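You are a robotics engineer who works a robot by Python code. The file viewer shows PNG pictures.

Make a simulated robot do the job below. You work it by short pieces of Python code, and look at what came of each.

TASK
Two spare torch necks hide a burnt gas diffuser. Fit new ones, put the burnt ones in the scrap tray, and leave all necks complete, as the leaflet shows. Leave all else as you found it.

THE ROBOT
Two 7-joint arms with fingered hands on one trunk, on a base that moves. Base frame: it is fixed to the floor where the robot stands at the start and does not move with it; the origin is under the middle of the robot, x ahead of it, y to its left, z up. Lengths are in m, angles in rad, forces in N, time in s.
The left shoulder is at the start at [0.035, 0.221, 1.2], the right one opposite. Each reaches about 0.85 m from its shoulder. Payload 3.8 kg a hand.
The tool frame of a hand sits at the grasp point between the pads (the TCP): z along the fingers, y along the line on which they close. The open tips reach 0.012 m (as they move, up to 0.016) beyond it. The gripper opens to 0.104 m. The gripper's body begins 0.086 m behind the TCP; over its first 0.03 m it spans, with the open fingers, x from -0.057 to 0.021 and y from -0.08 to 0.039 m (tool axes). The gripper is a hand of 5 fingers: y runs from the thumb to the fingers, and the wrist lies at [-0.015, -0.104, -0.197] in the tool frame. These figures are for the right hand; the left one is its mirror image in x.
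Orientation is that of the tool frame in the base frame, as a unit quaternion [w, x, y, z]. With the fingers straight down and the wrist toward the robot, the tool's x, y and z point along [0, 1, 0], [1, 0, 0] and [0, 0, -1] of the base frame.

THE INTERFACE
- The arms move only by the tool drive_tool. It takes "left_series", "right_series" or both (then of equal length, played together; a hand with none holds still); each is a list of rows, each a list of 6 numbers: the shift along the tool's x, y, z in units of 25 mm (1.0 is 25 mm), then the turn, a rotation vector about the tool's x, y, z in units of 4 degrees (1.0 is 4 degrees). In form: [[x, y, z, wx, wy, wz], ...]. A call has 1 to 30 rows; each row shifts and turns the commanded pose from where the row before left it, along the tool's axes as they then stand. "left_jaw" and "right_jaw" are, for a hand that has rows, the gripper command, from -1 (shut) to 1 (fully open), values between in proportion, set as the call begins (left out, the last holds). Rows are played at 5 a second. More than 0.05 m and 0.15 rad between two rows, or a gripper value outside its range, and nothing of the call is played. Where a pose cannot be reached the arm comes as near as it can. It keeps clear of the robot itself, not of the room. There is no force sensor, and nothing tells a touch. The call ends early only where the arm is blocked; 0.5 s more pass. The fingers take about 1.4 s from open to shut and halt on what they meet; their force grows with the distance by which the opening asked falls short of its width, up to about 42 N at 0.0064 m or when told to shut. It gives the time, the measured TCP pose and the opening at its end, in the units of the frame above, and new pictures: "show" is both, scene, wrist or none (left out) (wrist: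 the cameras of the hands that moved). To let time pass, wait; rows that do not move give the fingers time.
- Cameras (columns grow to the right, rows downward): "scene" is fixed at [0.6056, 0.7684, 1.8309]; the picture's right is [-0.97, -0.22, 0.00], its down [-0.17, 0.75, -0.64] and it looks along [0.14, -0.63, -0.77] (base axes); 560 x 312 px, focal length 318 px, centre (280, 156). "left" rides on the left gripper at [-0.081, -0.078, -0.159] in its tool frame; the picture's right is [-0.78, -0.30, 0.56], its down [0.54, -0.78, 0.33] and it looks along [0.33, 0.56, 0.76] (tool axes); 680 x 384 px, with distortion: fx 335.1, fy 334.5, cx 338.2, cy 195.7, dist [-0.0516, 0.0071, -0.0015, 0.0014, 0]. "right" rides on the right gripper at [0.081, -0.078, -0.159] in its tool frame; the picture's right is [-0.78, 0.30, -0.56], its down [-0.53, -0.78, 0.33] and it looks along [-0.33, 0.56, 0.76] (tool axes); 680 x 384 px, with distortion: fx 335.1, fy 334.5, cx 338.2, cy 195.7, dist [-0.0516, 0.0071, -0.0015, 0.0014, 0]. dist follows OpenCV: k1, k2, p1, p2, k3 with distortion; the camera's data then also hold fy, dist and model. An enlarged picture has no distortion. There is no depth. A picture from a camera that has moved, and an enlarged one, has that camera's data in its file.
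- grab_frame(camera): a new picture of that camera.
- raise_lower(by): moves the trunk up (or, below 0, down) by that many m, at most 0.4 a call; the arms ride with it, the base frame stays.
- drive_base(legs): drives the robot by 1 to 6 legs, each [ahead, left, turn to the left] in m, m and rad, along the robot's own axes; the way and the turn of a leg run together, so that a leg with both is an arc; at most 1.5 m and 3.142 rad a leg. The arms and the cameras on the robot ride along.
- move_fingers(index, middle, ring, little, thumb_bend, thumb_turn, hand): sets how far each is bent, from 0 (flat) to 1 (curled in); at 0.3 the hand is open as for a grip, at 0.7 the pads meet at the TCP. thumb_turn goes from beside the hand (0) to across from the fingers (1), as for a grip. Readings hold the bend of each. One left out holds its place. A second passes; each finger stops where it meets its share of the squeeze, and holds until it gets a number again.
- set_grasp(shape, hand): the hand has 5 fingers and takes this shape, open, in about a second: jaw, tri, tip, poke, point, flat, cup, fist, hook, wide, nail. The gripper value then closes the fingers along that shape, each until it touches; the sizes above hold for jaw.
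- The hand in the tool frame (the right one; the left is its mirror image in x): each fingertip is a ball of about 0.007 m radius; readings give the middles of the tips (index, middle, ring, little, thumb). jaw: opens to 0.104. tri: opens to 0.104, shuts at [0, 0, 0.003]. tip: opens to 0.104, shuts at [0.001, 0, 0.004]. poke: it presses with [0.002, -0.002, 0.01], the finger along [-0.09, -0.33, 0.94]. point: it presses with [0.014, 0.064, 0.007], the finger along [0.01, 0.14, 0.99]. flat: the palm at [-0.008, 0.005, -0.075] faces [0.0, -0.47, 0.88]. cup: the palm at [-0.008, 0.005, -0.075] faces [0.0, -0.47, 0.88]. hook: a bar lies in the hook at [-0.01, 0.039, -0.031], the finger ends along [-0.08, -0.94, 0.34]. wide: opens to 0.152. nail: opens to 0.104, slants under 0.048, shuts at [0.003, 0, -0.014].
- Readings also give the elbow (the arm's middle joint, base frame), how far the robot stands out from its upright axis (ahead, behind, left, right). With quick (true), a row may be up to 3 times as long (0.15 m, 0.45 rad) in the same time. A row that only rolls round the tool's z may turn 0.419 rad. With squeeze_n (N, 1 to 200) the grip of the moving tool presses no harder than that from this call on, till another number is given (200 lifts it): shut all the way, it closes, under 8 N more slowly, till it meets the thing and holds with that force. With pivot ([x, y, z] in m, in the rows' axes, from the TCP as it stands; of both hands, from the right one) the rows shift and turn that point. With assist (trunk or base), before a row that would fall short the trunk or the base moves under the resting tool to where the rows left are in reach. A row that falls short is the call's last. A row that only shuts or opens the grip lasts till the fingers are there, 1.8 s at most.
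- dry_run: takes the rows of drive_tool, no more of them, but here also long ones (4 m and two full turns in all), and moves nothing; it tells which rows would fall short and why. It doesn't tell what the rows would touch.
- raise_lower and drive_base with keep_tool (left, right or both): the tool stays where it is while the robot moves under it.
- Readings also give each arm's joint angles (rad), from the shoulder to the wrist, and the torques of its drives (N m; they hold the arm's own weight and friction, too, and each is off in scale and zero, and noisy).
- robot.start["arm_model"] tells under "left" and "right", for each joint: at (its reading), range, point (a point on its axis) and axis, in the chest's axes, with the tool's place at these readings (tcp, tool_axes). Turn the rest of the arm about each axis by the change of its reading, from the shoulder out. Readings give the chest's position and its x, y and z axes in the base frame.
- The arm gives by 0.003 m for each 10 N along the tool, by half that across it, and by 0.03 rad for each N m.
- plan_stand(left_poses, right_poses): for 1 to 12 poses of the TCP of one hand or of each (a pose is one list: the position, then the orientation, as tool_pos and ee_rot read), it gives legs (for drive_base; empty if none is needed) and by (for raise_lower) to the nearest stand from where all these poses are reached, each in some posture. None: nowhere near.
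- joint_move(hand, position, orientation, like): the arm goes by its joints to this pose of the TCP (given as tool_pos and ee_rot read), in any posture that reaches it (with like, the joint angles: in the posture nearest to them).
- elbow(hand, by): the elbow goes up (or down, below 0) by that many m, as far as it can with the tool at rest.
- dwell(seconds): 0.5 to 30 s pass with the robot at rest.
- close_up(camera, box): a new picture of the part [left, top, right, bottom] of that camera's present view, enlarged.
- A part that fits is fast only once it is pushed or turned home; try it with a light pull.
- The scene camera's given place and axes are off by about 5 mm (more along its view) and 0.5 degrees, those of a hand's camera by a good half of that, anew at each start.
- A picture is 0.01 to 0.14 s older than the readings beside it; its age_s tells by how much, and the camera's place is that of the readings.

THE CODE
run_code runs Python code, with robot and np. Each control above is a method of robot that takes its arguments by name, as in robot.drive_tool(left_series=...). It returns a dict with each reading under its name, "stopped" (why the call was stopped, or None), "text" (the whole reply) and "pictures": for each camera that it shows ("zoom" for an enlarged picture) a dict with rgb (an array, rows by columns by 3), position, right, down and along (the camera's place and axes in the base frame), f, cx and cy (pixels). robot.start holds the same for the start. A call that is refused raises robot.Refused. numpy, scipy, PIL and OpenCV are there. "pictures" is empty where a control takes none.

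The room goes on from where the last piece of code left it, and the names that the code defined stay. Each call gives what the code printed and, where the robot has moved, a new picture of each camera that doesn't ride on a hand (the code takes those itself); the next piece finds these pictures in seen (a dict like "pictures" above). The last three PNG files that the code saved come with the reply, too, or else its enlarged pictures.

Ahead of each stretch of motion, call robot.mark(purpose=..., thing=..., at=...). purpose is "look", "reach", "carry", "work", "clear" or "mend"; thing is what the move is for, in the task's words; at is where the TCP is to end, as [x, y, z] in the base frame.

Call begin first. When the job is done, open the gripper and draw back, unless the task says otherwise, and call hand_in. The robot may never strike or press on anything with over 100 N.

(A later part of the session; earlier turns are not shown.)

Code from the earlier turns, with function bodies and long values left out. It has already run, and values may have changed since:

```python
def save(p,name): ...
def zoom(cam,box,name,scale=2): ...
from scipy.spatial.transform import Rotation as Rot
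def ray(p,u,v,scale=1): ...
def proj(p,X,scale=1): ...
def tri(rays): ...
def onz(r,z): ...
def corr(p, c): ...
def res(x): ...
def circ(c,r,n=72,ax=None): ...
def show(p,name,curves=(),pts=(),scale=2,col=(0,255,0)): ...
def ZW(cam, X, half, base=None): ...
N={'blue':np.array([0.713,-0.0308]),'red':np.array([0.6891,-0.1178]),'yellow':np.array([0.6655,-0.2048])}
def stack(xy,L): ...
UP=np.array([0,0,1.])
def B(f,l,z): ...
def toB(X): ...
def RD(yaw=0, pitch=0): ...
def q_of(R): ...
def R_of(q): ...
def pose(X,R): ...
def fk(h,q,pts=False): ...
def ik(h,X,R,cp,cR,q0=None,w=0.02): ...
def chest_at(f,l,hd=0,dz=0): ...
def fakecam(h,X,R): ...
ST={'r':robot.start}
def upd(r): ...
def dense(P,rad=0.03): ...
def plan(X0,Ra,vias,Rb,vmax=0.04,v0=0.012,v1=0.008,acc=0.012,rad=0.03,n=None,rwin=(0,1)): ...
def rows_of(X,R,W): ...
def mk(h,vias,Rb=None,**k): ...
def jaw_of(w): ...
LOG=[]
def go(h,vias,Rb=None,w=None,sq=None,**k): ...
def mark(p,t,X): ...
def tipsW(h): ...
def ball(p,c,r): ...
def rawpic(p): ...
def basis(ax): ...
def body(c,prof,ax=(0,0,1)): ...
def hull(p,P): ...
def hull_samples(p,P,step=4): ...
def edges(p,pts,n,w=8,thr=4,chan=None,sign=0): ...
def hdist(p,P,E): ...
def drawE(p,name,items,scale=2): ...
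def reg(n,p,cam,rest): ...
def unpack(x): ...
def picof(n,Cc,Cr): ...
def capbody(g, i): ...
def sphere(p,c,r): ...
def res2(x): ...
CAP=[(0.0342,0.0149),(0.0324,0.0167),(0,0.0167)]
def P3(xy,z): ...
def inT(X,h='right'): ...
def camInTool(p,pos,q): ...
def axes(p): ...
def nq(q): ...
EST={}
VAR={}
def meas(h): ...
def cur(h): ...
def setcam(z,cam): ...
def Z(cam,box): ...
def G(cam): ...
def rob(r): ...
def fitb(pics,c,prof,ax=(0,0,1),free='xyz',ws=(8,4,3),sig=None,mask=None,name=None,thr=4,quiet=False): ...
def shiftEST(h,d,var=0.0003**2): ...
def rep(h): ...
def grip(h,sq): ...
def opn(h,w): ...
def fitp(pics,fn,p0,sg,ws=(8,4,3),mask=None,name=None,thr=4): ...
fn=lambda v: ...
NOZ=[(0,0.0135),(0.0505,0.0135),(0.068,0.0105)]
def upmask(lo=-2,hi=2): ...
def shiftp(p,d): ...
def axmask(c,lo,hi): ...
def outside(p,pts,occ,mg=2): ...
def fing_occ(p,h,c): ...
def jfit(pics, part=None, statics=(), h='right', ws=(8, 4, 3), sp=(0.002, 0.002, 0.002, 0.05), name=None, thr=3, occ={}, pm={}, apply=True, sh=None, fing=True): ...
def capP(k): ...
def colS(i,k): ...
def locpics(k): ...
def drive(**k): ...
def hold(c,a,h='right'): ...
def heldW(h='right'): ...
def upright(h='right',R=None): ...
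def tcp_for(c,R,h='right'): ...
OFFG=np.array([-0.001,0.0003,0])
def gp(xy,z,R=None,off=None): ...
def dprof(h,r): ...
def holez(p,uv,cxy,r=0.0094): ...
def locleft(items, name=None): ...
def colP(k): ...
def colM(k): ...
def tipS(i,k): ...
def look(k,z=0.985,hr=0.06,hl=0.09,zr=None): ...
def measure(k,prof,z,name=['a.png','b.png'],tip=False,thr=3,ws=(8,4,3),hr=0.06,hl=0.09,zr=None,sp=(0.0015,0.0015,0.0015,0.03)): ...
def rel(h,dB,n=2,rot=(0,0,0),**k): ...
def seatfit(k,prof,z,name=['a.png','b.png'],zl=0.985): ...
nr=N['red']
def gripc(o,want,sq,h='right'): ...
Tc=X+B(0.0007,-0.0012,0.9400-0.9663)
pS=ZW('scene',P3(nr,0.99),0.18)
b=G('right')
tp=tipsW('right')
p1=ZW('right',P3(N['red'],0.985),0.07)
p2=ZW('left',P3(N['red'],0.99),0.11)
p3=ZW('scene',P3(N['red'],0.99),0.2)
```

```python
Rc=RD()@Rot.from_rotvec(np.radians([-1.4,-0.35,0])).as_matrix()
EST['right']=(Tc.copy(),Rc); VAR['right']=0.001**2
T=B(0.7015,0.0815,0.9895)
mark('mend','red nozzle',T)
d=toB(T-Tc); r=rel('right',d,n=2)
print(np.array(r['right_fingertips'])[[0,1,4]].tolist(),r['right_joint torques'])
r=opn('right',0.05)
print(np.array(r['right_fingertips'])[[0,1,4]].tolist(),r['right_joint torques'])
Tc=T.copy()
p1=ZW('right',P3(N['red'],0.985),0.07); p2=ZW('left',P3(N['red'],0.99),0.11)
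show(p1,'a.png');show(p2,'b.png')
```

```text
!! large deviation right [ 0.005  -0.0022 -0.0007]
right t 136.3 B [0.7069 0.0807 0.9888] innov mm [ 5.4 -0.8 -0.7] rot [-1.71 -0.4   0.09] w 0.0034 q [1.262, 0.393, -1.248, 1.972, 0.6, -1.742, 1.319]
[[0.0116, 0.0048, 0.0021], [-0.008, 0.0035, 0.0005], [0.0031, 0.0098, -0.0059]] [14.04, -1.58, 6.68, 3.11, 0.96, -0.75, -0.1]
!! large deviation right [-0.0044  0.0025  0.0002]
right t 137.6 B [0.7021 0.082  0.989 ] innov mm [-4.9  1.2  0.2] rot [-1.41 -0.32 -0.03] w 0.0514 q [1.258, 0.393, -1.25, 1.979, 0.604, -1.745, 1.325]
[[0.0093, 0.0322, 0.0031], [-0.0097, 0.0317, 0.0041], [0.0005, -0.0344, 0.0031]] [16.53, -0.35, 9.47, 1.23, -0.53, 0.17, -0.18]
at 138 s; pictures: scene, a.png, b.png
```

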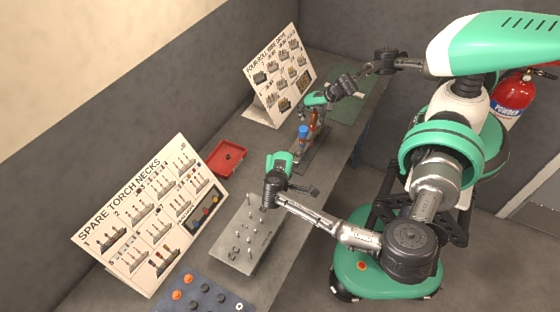

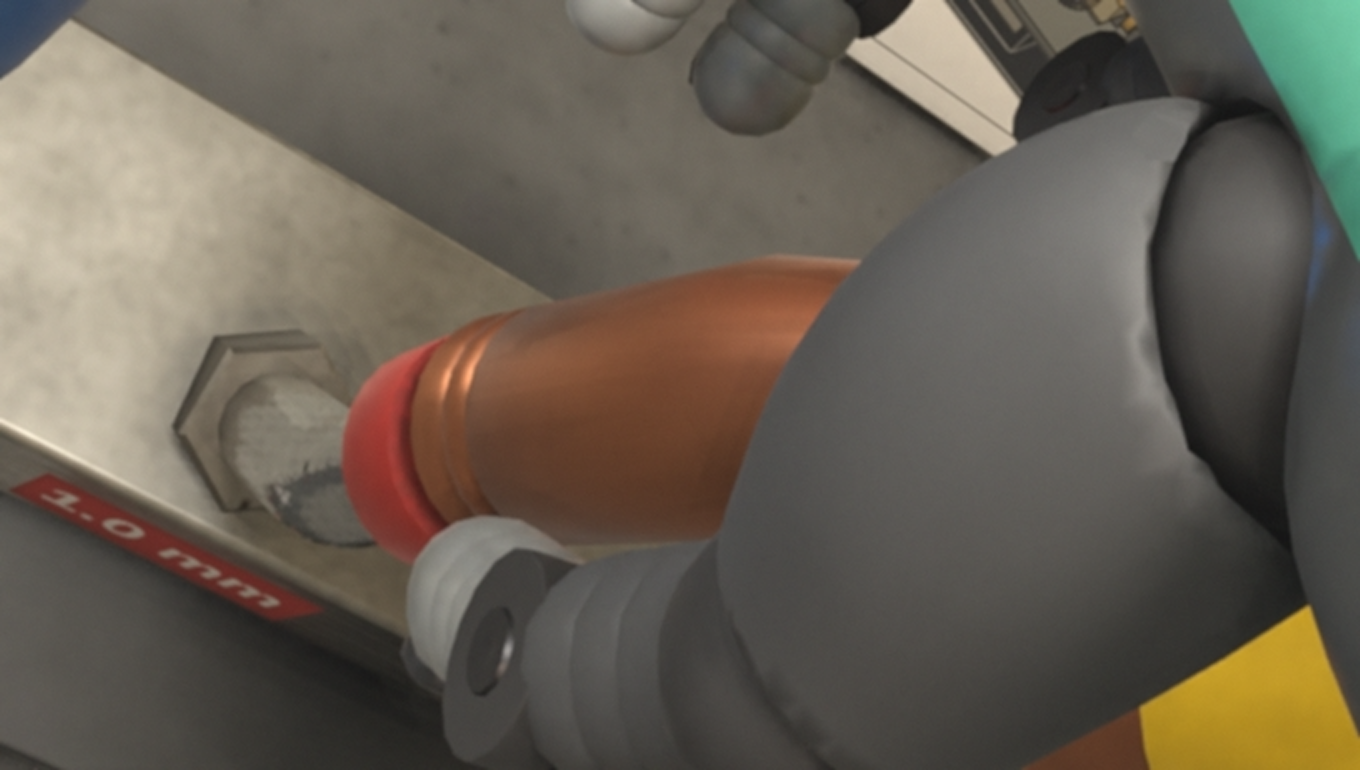

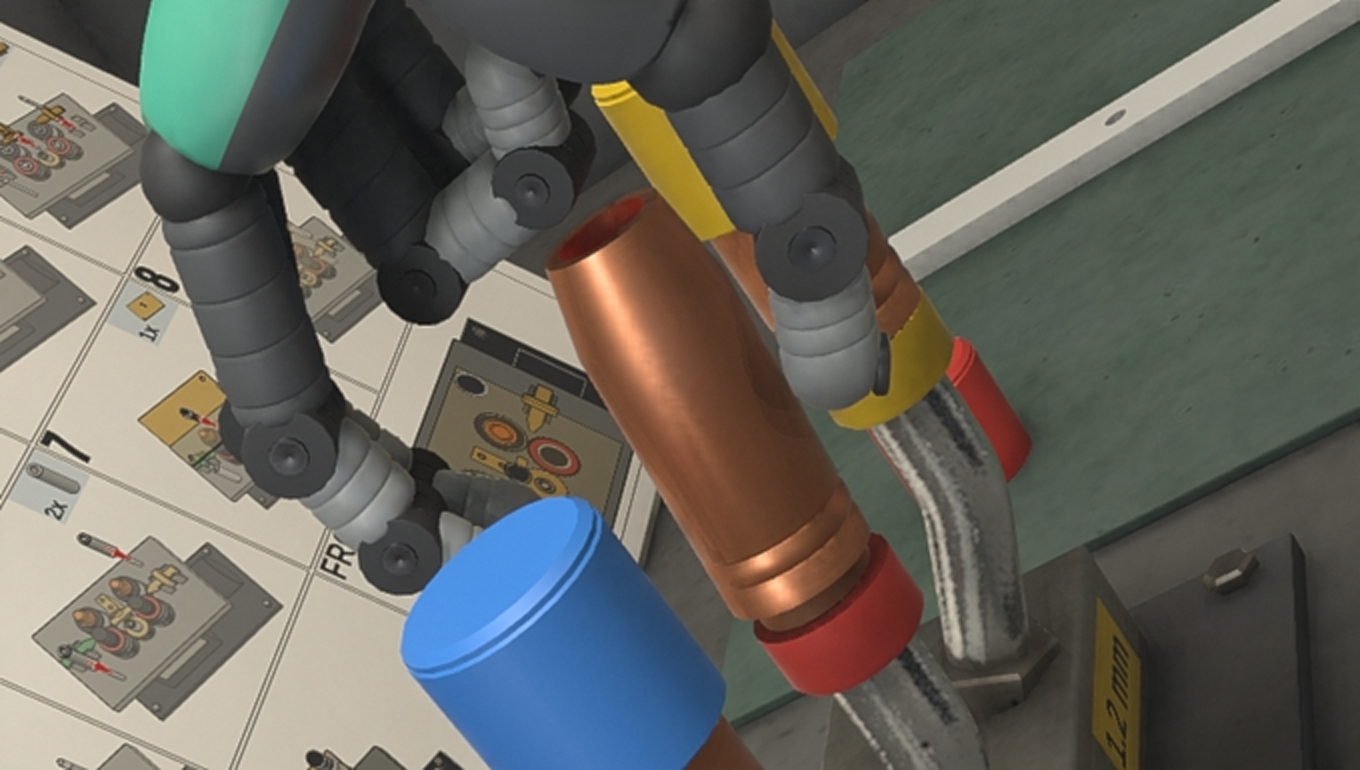

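```python
EST['right']=(0.5*(Tc+meas('right')[0]),meas('right')[1]); VAR['right']=0.001**2
c,a=seatfit('red',NOZ,0.950)
print(toB(cur('right')[0]))
```

```text
hand shift mm [ 1.21 -0.05  0.29] other cam [ 0.08  0.1  -0.09] [('rs', 19, 51), ('ls', 29, 42), ('rs', 166, 183)]
 TCP [0.703  0.0817 0.9896]
 hand shift mm [-0.02  0.    0.03] other cam [ 0.14  0.17 -0.12] [('rp', 72, 104), ('lp', 111, 133), ('sp', 45, 62), ('rs', 11, 46), ('ls', 31, 42), ('rs', 166, 181)]
 part B [0.6991 0.0695 0.9512] tilt [-3.97 -3.08] in tool [-0.0119 -0.0048  0.0384] TCP [0.703  0.0817 0.9896]
 err mm [0.81 0.16] cmd [0.7015 0.0815 0.9895] [16.53, -0.35, 9.47, 1.23, -0.53, 0.17, -0.18]
[0.703  0.0817 0.9896]
at 138 s; pictures: a.png, b.png
```

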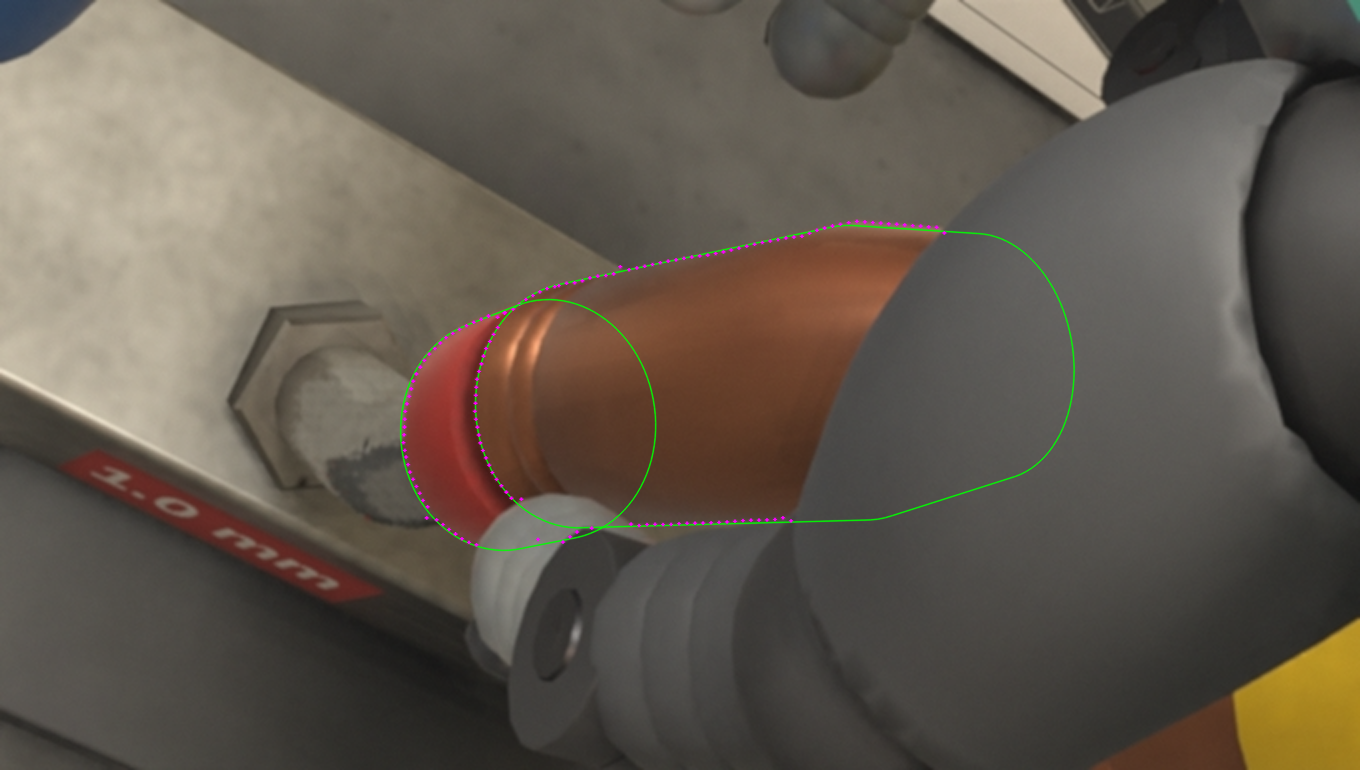

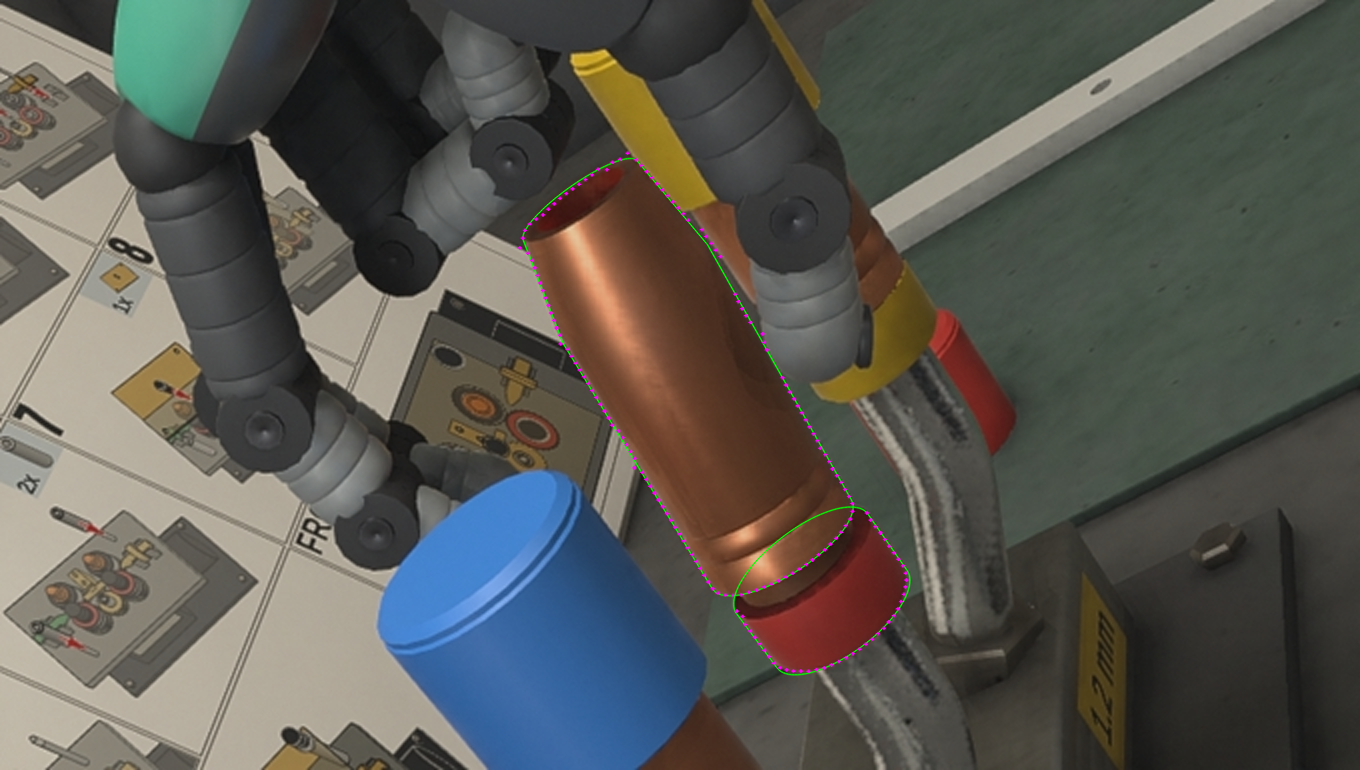

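```python
R=cur('right')[1]
zc=0.991; pc=c+a*(zc-c[2])/a[2]      # axis point at fingertip height
T=pc-R@np.array([0.0,-0.0005,0.003])
mark('mend','red nozzle',T)
r=go('right',[T],R,n=3)
pics,st,pm=look('red',z=0.985,hr=0.07,hl=0.11)
c,a=jfit(pics,(c,NOZ,a),st,pm=pm,name=['a.png','b.png'],sp=(0.0005,0.0005,0.0005,0.02),ws=(8,4,3))
pc=c+a*(zc-c[2])/a[2]; print('grip point in tool',inT(pc))
```

```text
right t 138.4 B [0.6962 0.0675 0.994 ] innov mm [-1.7  0.3 -0.2] rot [-1.47 -0.3   0.  ] w 0.051 q [1.269, 0.445, -1.244, 2.039, 0.63, -1.754, 1.333]
 hand shift mm [-0.53 -0.47  0.16] other cam [-0.06 -0.06  0.19] [('rp', 132, 167), ('lp', 112, 135), ('sp', 49, 65), ('rs', 24, 55), ('ls', 31, 42), ('rs', 165, 184)]
 part B [0.6991 0.0695 0.9512] tilt [-3.82 -3.13] in tool [0.0028 0.0023 0.043 ] TCP [0.6957 0.067  0.9941]
grip point in tool [0.0004 0.0006 0.0031]
at 138 s; pictures: scene, a.png, b.png
```

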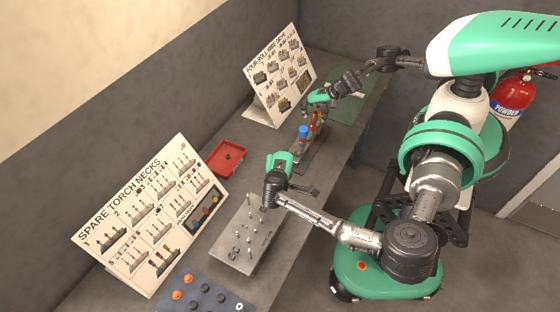

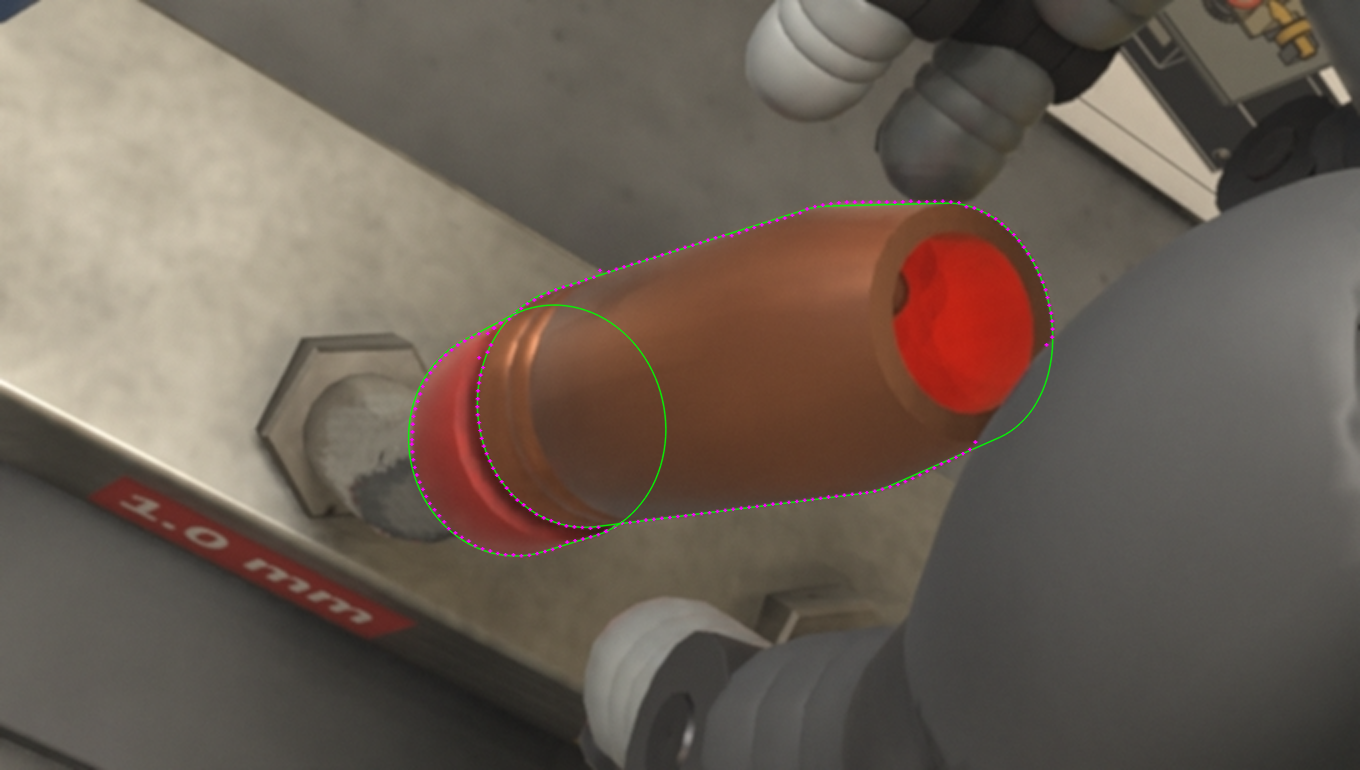

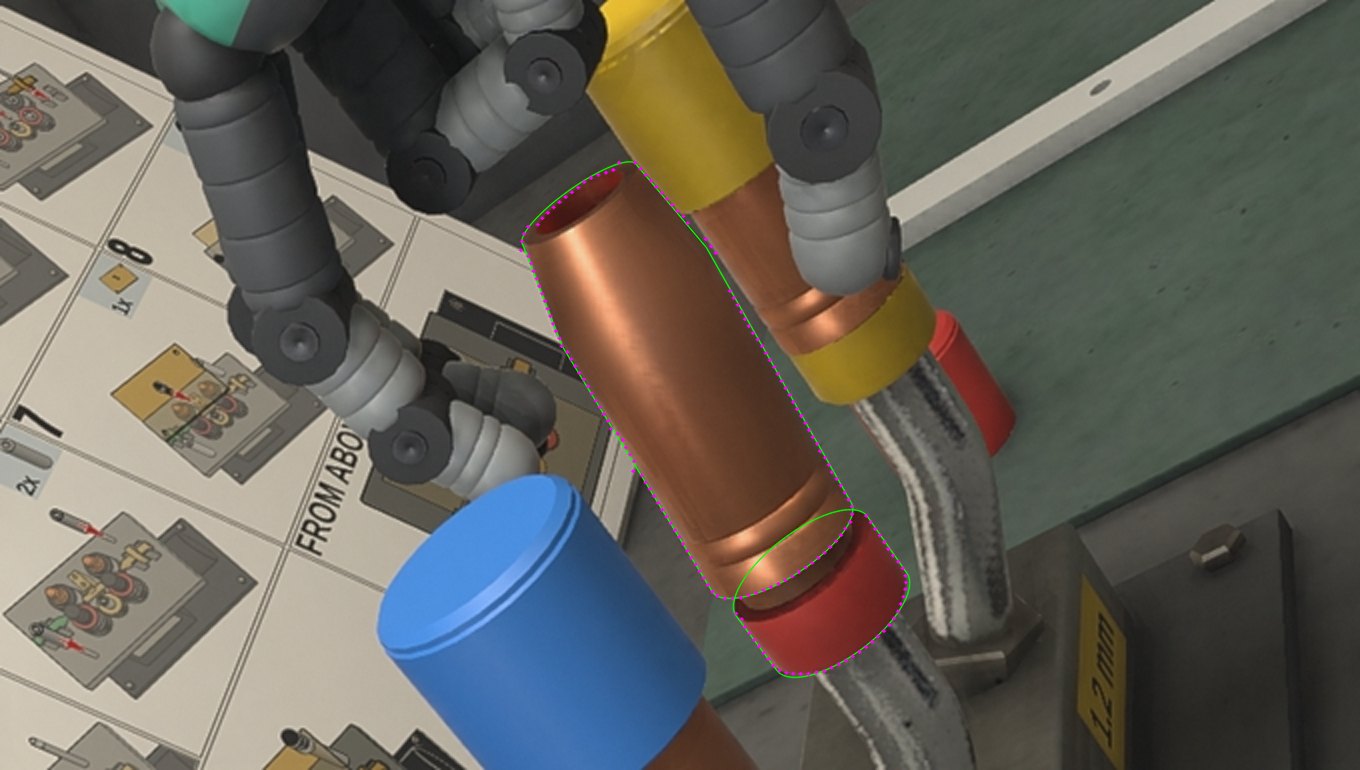

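```python
mark('mend','red nozzle',cur('right')[0])
r=grip('right',24)
X,R=cur('right')
pics,st,pm=look('red',z=0.985,hr=0.07,hl=0.11)
c,a=jfit(pics,(c,NOZ,a),st,pm=pm,name=['a.png','b.png'],sp=(0.0007,0.0007,0.0007,0.04),ws=(10,5,3,3))
pc=c+a*(zc-c[2])/a[2]; print('grip point in tool',inT(pc),ST['r']['right_joint torques']); hold(c,a)
```

```text
right t 140.5 B [0.6959 0.0673 0.9939] innov mm [ 0.6  1.1 -0.8] rot [-1.49 -0.32  0.03] w 0.0174 q [1.269, 0.443, -1.244, 2.037, 0.63, -1.754, 1.333]
[[0.0093, 0.0141, 0.0038], [-0.008, 0.0145, 0.0047], [0.0002, -0.0194, 0.0028]]
 hand shift mm [0.14 0.85 0.29] other cam [ 0.1   0.11 -0.01] [('rp', 86, 109), ('lp', 97, 114), ('sp', 37, 50), ('rs', 27, 55), ('ls', 31, 42), ('rs', 161, 181)]
 part B [0.699  0.0696 0.9513] tilt [-4.14 -2.8 ] in tool [0.0017 0.0019 0.0429] TCP [0.696  0.0681 0.9942]
grip point in tool [-0.0005  0.      0.0032] [16.13, -0.07, 8.92, 1.25, -0.32, -0.32, -0.19]
at 141 s; pictures: scene, a.png, b.png
```

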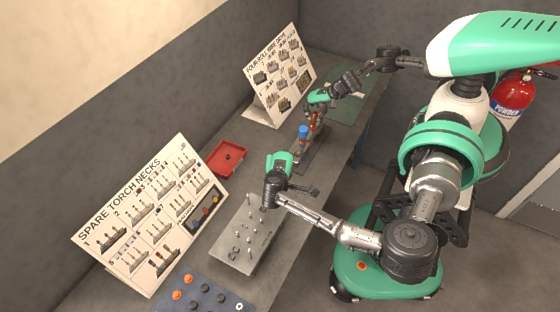

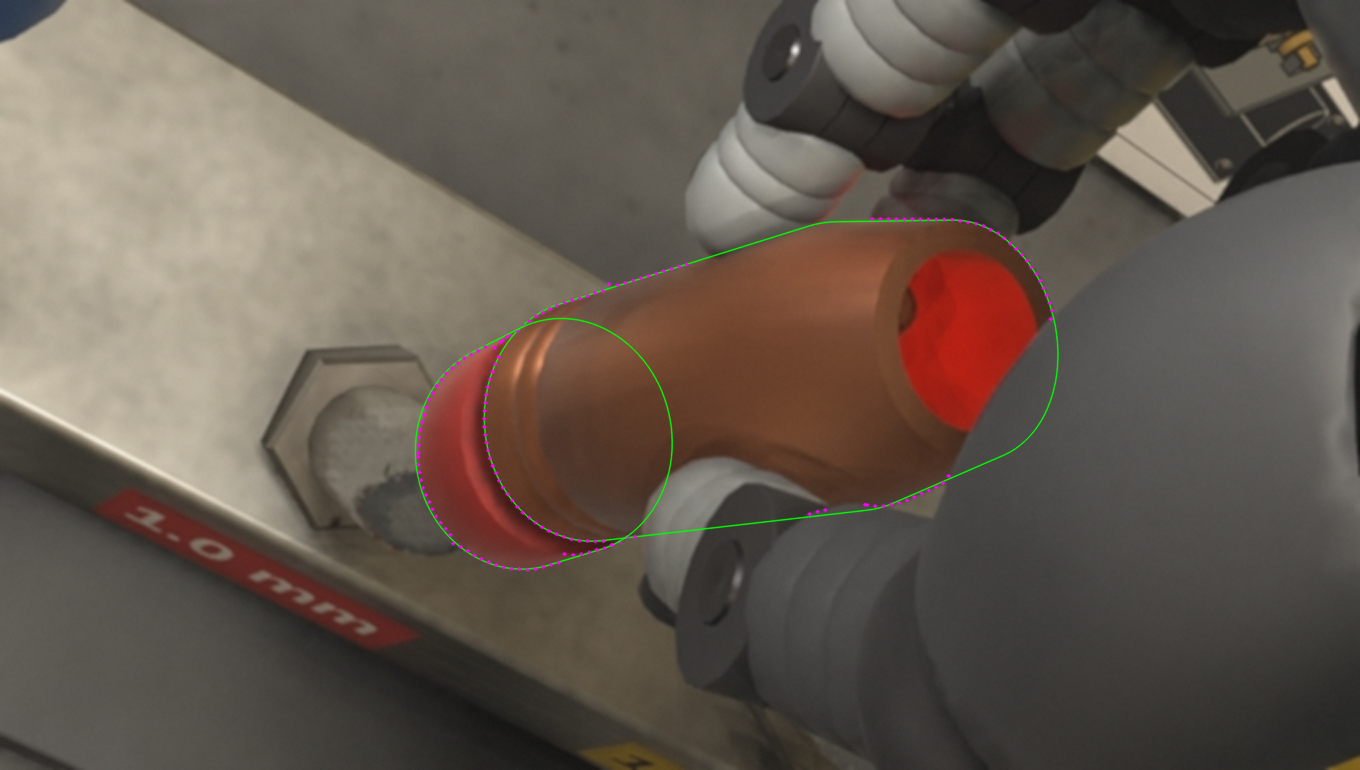

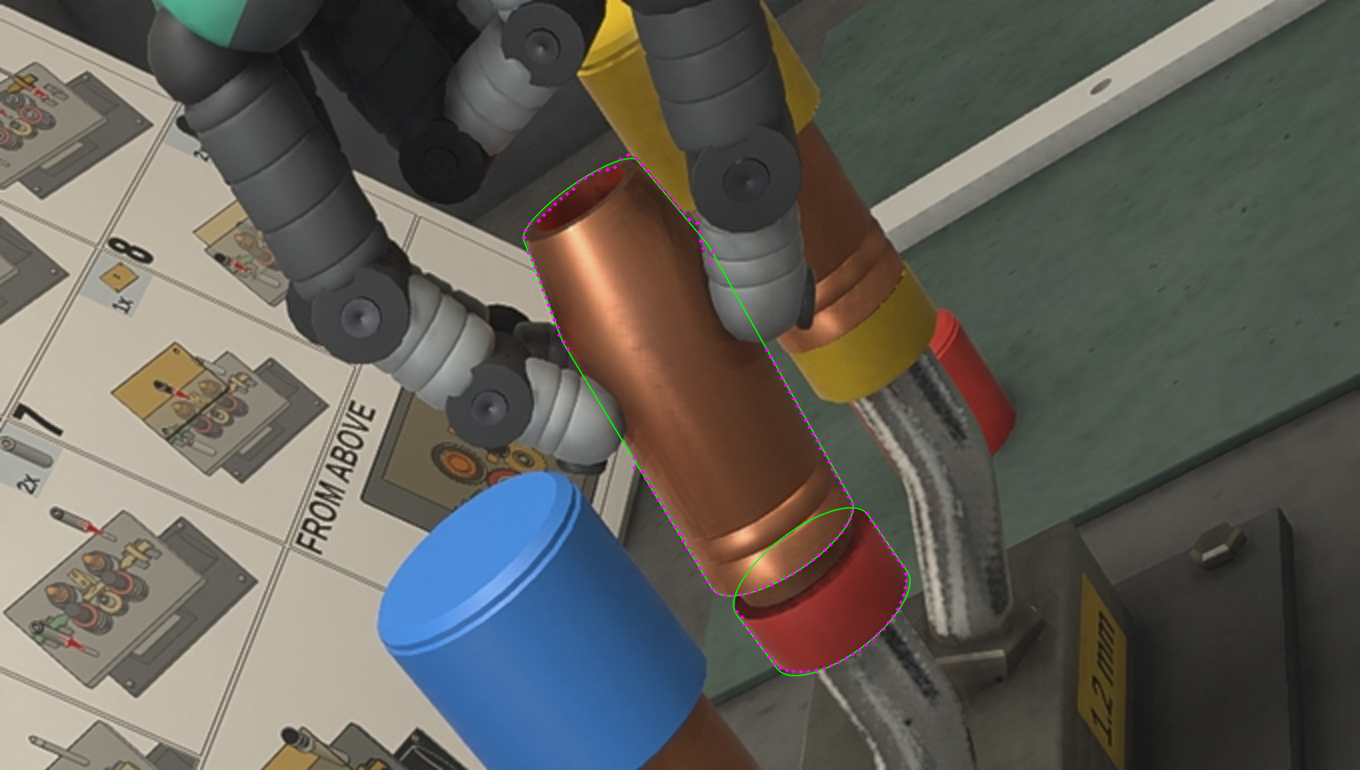

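```python
X,R=cur('right'); gpT=inT(pc)
Ru=upright(R=R); Rn=Rot.from_rotvec(0.7*Rot.from_matrix(Ru@R.T).as_rotvec()).as_matrix()@R
Tc=P3(N['red'],zc-0.0018)-Rn@gpT
mark('mend','red nozzle',Tc)
r=go('right',[Tc],Rn,n=4)
print(np.array(r['right_fingertips'])[[0,1,4]].tolist())
c,a=seatfit('red',NOZ,0.9497)
```

```text
right t 141.7 B [0.6982 0.0697 0.9927] innov mm [-0.5 -1.1  1.3] rot [ 1.34 -1.96 -0.01] w 0.0164 q [1.283, 0.41, -1.236, 1.977, 0.677, -1.778, 1.3]
[[0.0101, 0.0132, 0.0044], [-0.0098, 0.0145, 0.0036], [0.0003, -0.0176, 0.0037]]
 hand shift mm [ 0.42 -0.43  1.27] other cam [-0.03  0.04 -0.07] [('rs', 28, 61), ('ls', 31, 42), ('rs', 165, 179)]
 TCP [0.6986 0.0693 0.994 ]
 hand shift mm [-0.01 -0.    0.07] other cam [-0.1   0.08 -0.12] [('rp', 45, 92), ('lp', 98, 109), ('sp', 33, 49), ('rs', 22, 53), ('ls', 30, 42), ('rs', 168, 179)]
 part B [0.6989 0.0695 0.9515] tilt [-1.42 -0.64] in tool [0.0017 0.0013 0.0425] TCP [0.6986 0.0693 0.994 ]
 err mm [0.6  0.09] cmd [0.6983 0.07   0.9924] [13.71, -0.12, 7.52, 0.84, -0.16, 0.06, -0.16]
at 142 s; pictures: scene, a.png, b.png
```

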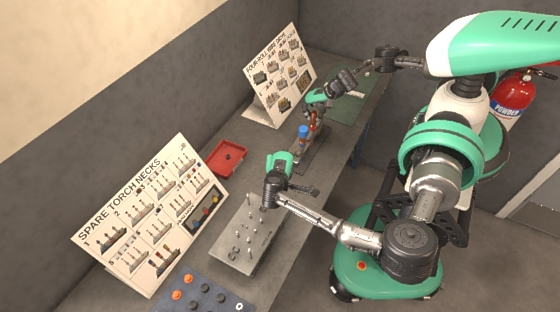

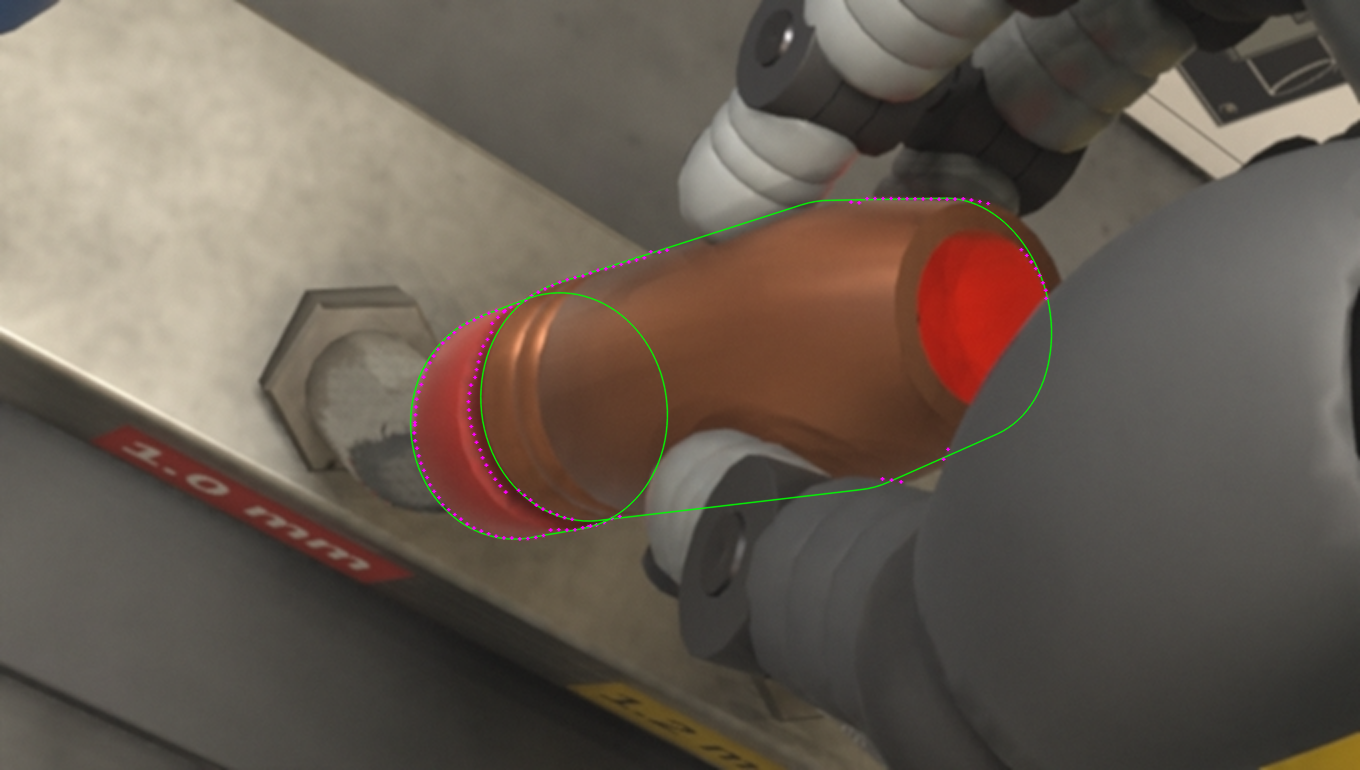

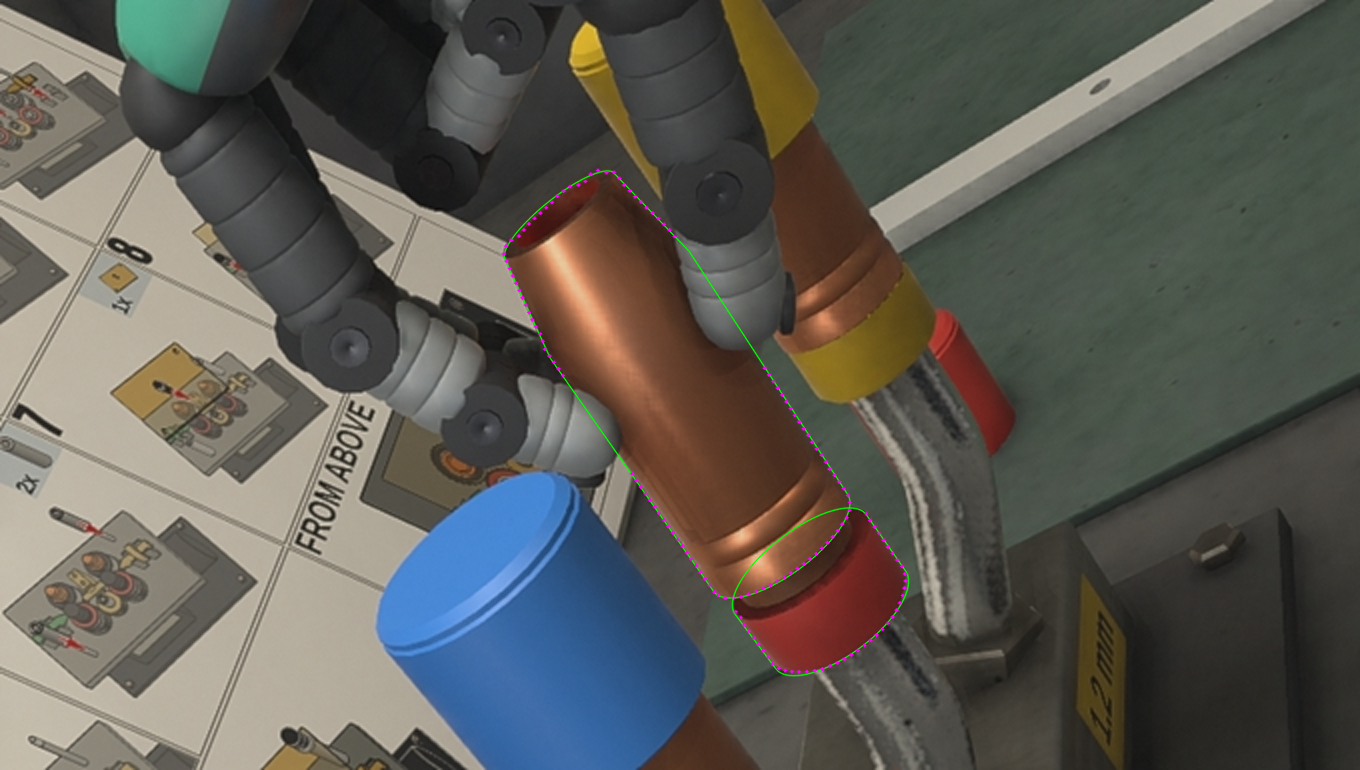

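```python
pics,st,pm=look('red',z=0.985,hr=0.07,hl=0.11)
c,a=jfit(pics,(c,NOZ,UP+B(-0.02,-0.035,0)),st,pm=pm,name=['a.png','b.png'],sh=0.0005,sp=(0.0005,0.0005,0.001,0.03),ws=(6,4,3,3))
pc=c+a*(0.990-c[2])/a[2]; print(inT(pc),toB(pc-P3(N['red'],0))*1000)
```

```text
hand shift mm [ 0.02  0.01 -0.11] other cam [-0.    0.09 -0.01] [('rp', 79, 100), ('lp', 92, 110), ('sp', 40, 51), ('rs', 25, 55), ('ls', 30, 42), ('rs', 164, 179)]
 part B [0.6989 0.0695 0.9513] tilt [-0.34 -2.79] in tool [0.0017 0.0013 0.0425] TCP [0.6986 0.0693 0.9939]
[-0.0015  0.0002  0.004 ] [  0.3858  -1.7065 990.    ]
at 142 s; pictures: a.png, b.png
```

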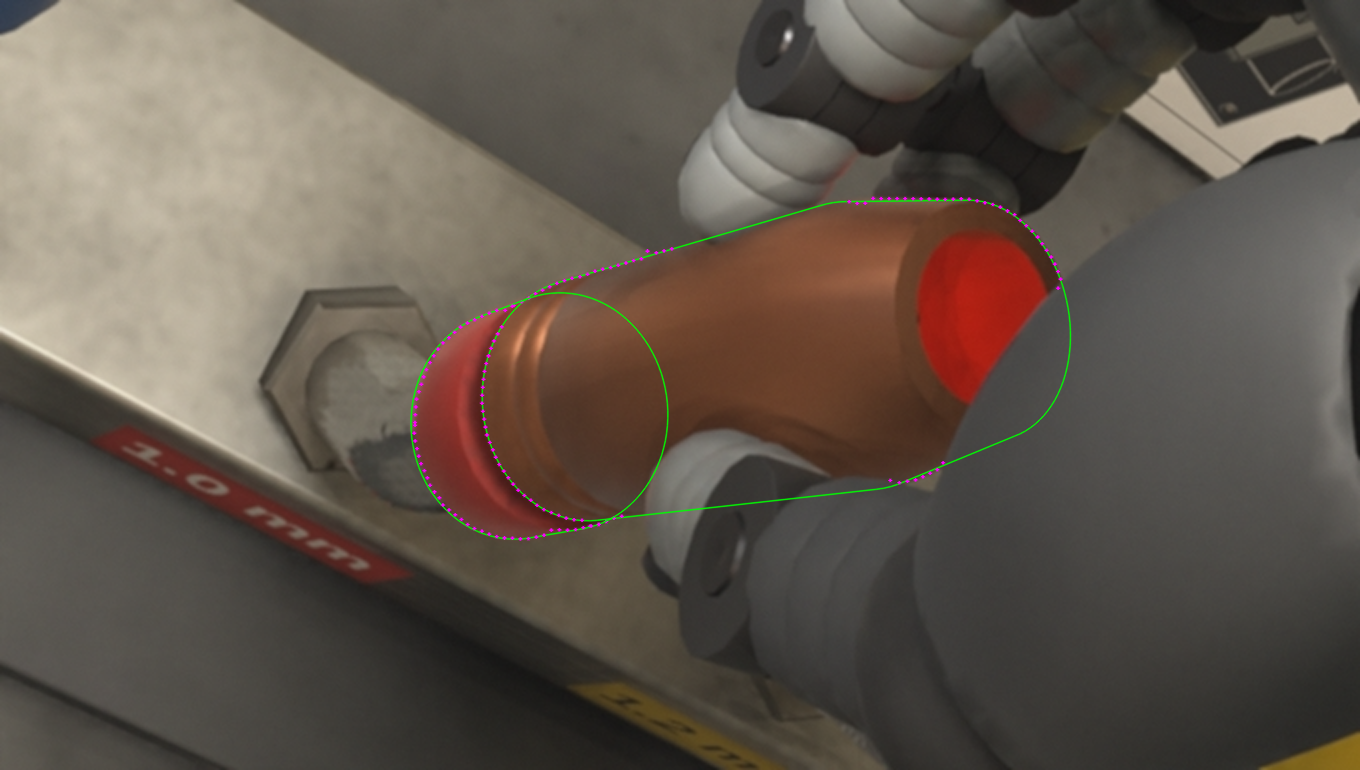

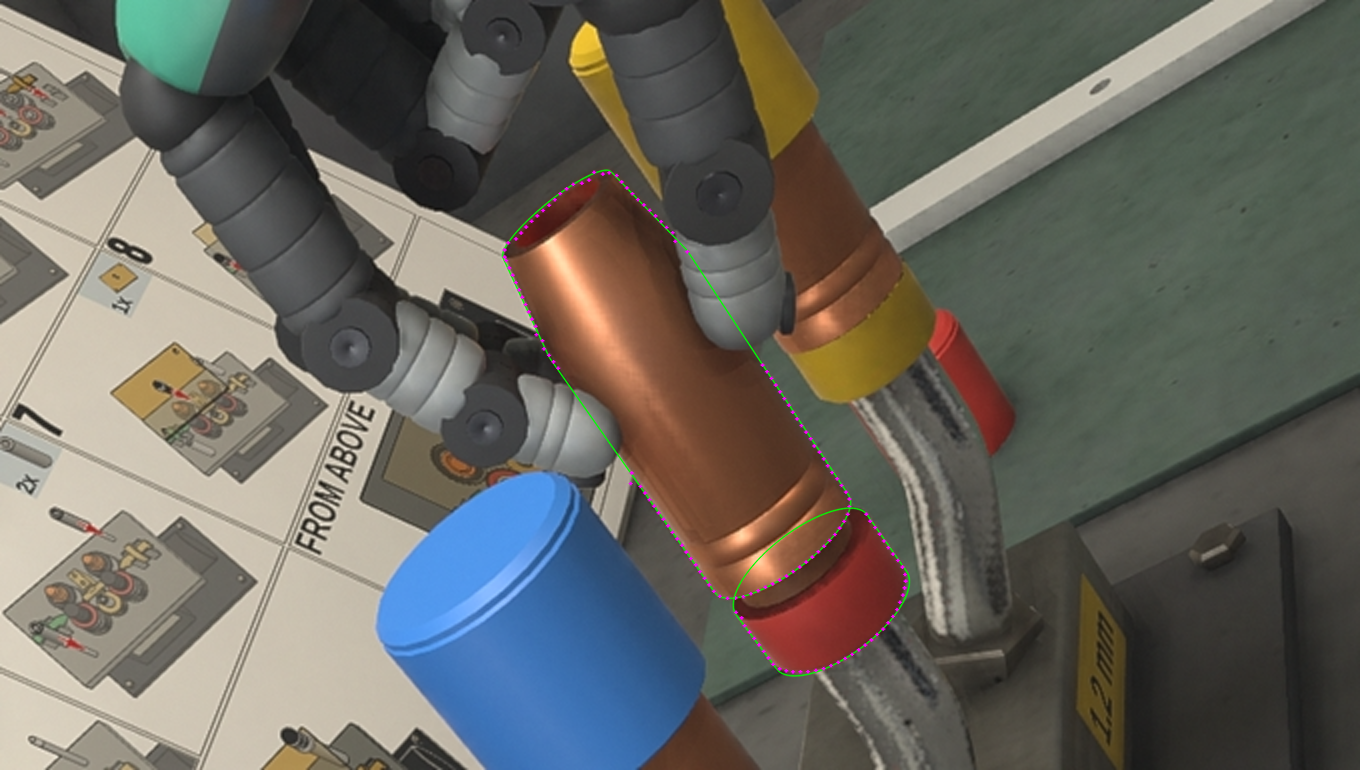

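```python
def fitn(k,c,a,names=['a.png','b.png']):
    pics,st,pm=look(k,z=0.985,hr=0.07,hl=0.11)
    jfit(pics,None,st,sh=0.003,ws=(14,7,3))
    best=None
    pics,st,pm=look(k,z=0.985,hr=0.07,hl=0.11)
    c,a=jfit(pics,(c,NOZ,a),st,pm=pm,name=names,sh=0.0007,sp=(0.0007,0.0007,0.002,0.04),ws=(12,7,4,3,3))
    pc=c+a*(cur('right')[0][2]-0.004-c[2])/a[2]; print('grip pt in tool',inT(pc),'cmd',toB(Tc),np.array(ST['r']['right_fingertips'])[[0,1,4]].tolist(),ST['r']['right_joint torques'])
    return c,a
d=(-0.0003,-0.0015,-0.0065); Tc=Tc+B(*d)
mark('work','red nozzle',Tc)
r=rel('right',d,n=4)
c,a=fitn('red',c-np.array([0,0,0.002]),a)
```

```text
!! large deviation right [0.0002 0.0017 0.004 ]
right t 142.8 B [0.698  0.0694 0.9915] innov mm [-0.3  1.7  4. ] rot [ 1.04 -1.72 -0.01] w 0.0167 q [1.278, 0.414, -1.237, 1.981, 0.668, -1.77, 1.302]
 hand shift mm [0.25 0.24 0.41] other cam [-0.31 -0.14  0.03] [('rs', 52, 61), ('ls', 25, 42), ('rs', 166, 179)]
 TCP [0.6983 0.0697 0.9919]
 hand shift mm [-0.01  0.17 -0.1 ] other cam [-0.39 -0.08 -0.01] [('rp', 81, 95), ('lp', 95, 112), ('sp', 45, 51), ('rs', 31, 54), ('ls', 32, 42), ('rs', 165, 179)]
 part B [0.6988 0.0696 0.9503] tilt [-0.47 -3.81] in tool [0.001  0.0013 0.0415] TCP [0.6983 0.0698 0.9918]
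grip pt in tool [-0.0026  0.0003  0.0041] cmd [0.698  0.0685 0.9859] [[0.009, 0.0133, 0.0041], [-0.011, 0.0148, 0.0043], [-0.0007, -0.0186, 0.0025]] [10.22, 0.65, 3.89, -0.02, 0.47, -0.99, -0.26]
at 145 s; pictures: scene, a.png, b.png
```

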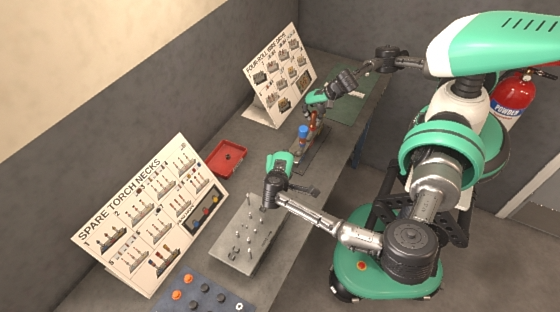

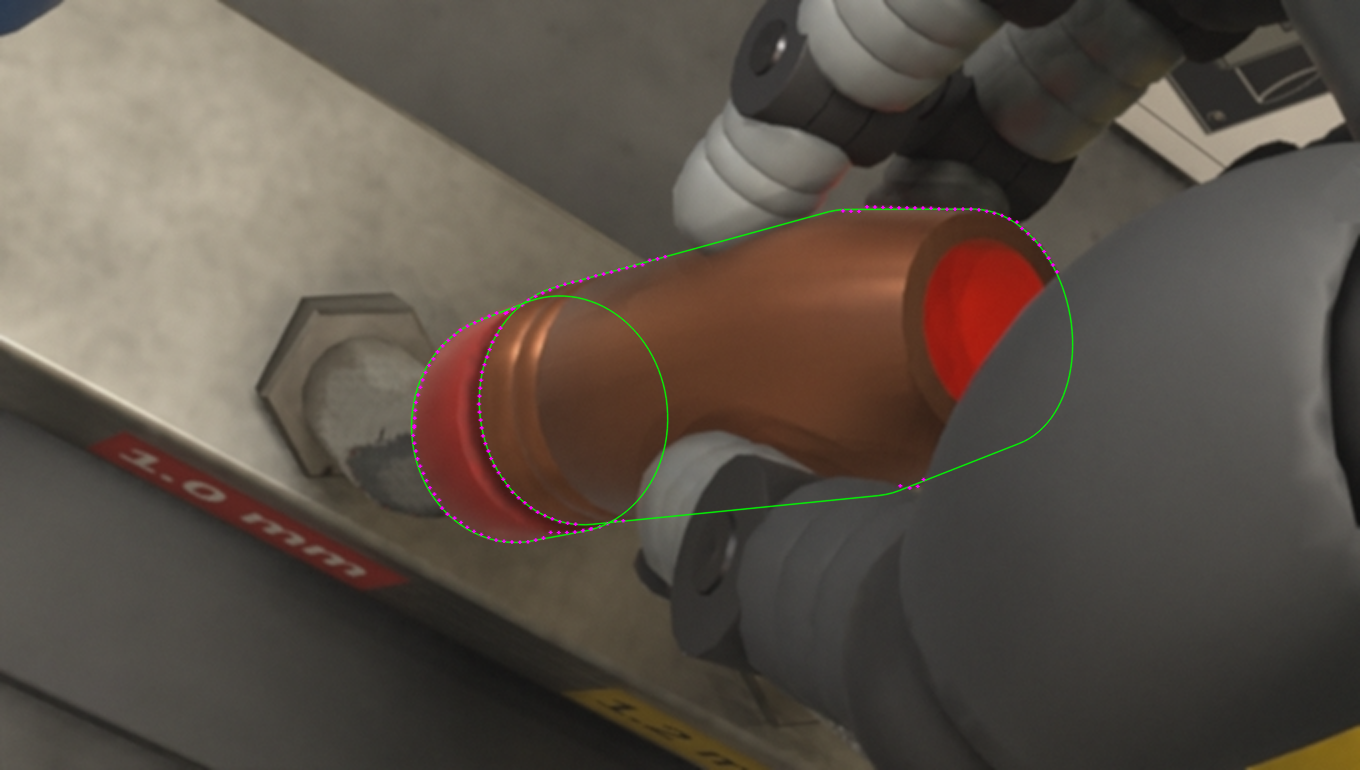

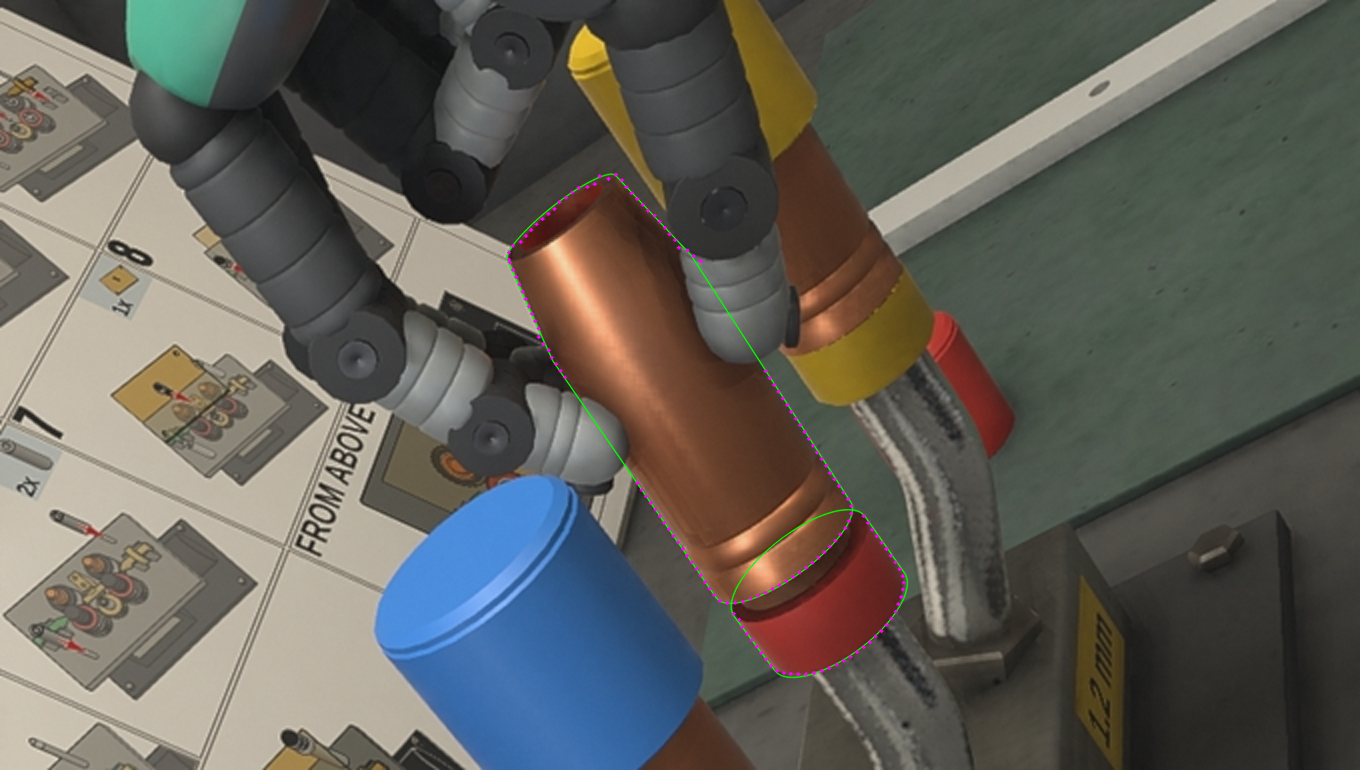

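```python
d=(0.0,0.0022,-0.002); Tc=Tc+B(*d)
mark('work','red nozzle',Tc)
r=rel('right',d,n=3)
c,a=fitn('red',c-np.array([0,0,0.001]),UP+B(0,-0.03,0))
```

```text
right t 145.8 B [0.6982 0.0718 0.9894] innov mm [-0.4 -0.8 -1.3] rot [ 1.02 -1.96  0.02] w 0.0166 q [1.274, 0.407, -1.244, 1.976, 0.661, -1.77, 1.306]
 hand shift mm [-0.16 -0.2  -0.54] other cam [-0.27 -0.12  0.02] [('rs', 24, 60), ('ls', 32, 42), ('rs', 161, 181)]
 TCP [0.698  0.0716 0.9889]
 hand shift mm [ 0.04  0.   -0.05] other cam [-0.38 -0.11  0.01] [('rp', 76, 95), ('lp', 76, 109), ('sp', 38, 50), ('rs', 17, 46), ('ls', 28, 39), ('rs', 160, 180)]
 part B [0.6979 0.0701 0.9473] tilt [ 0.52 -2.63] in tool [-0.0001  0.0006  0.0415] TCP [0.698  0.0716 0.9888]
grip pt in tool [-0.0031  0.0003  0.0041] cmd [0.698  0.0707 0.9839] [[0.0082, 0.0119, 0.0046], [-0.011, 0.0156, 0.0047], [-0.0014, -0.0182, 0.0021]] [11.13, 0.55, 4.4, 0.46, 0.31, -0.74, -0.19]
at 146 s; pictures: scene, a.png, b.png
```

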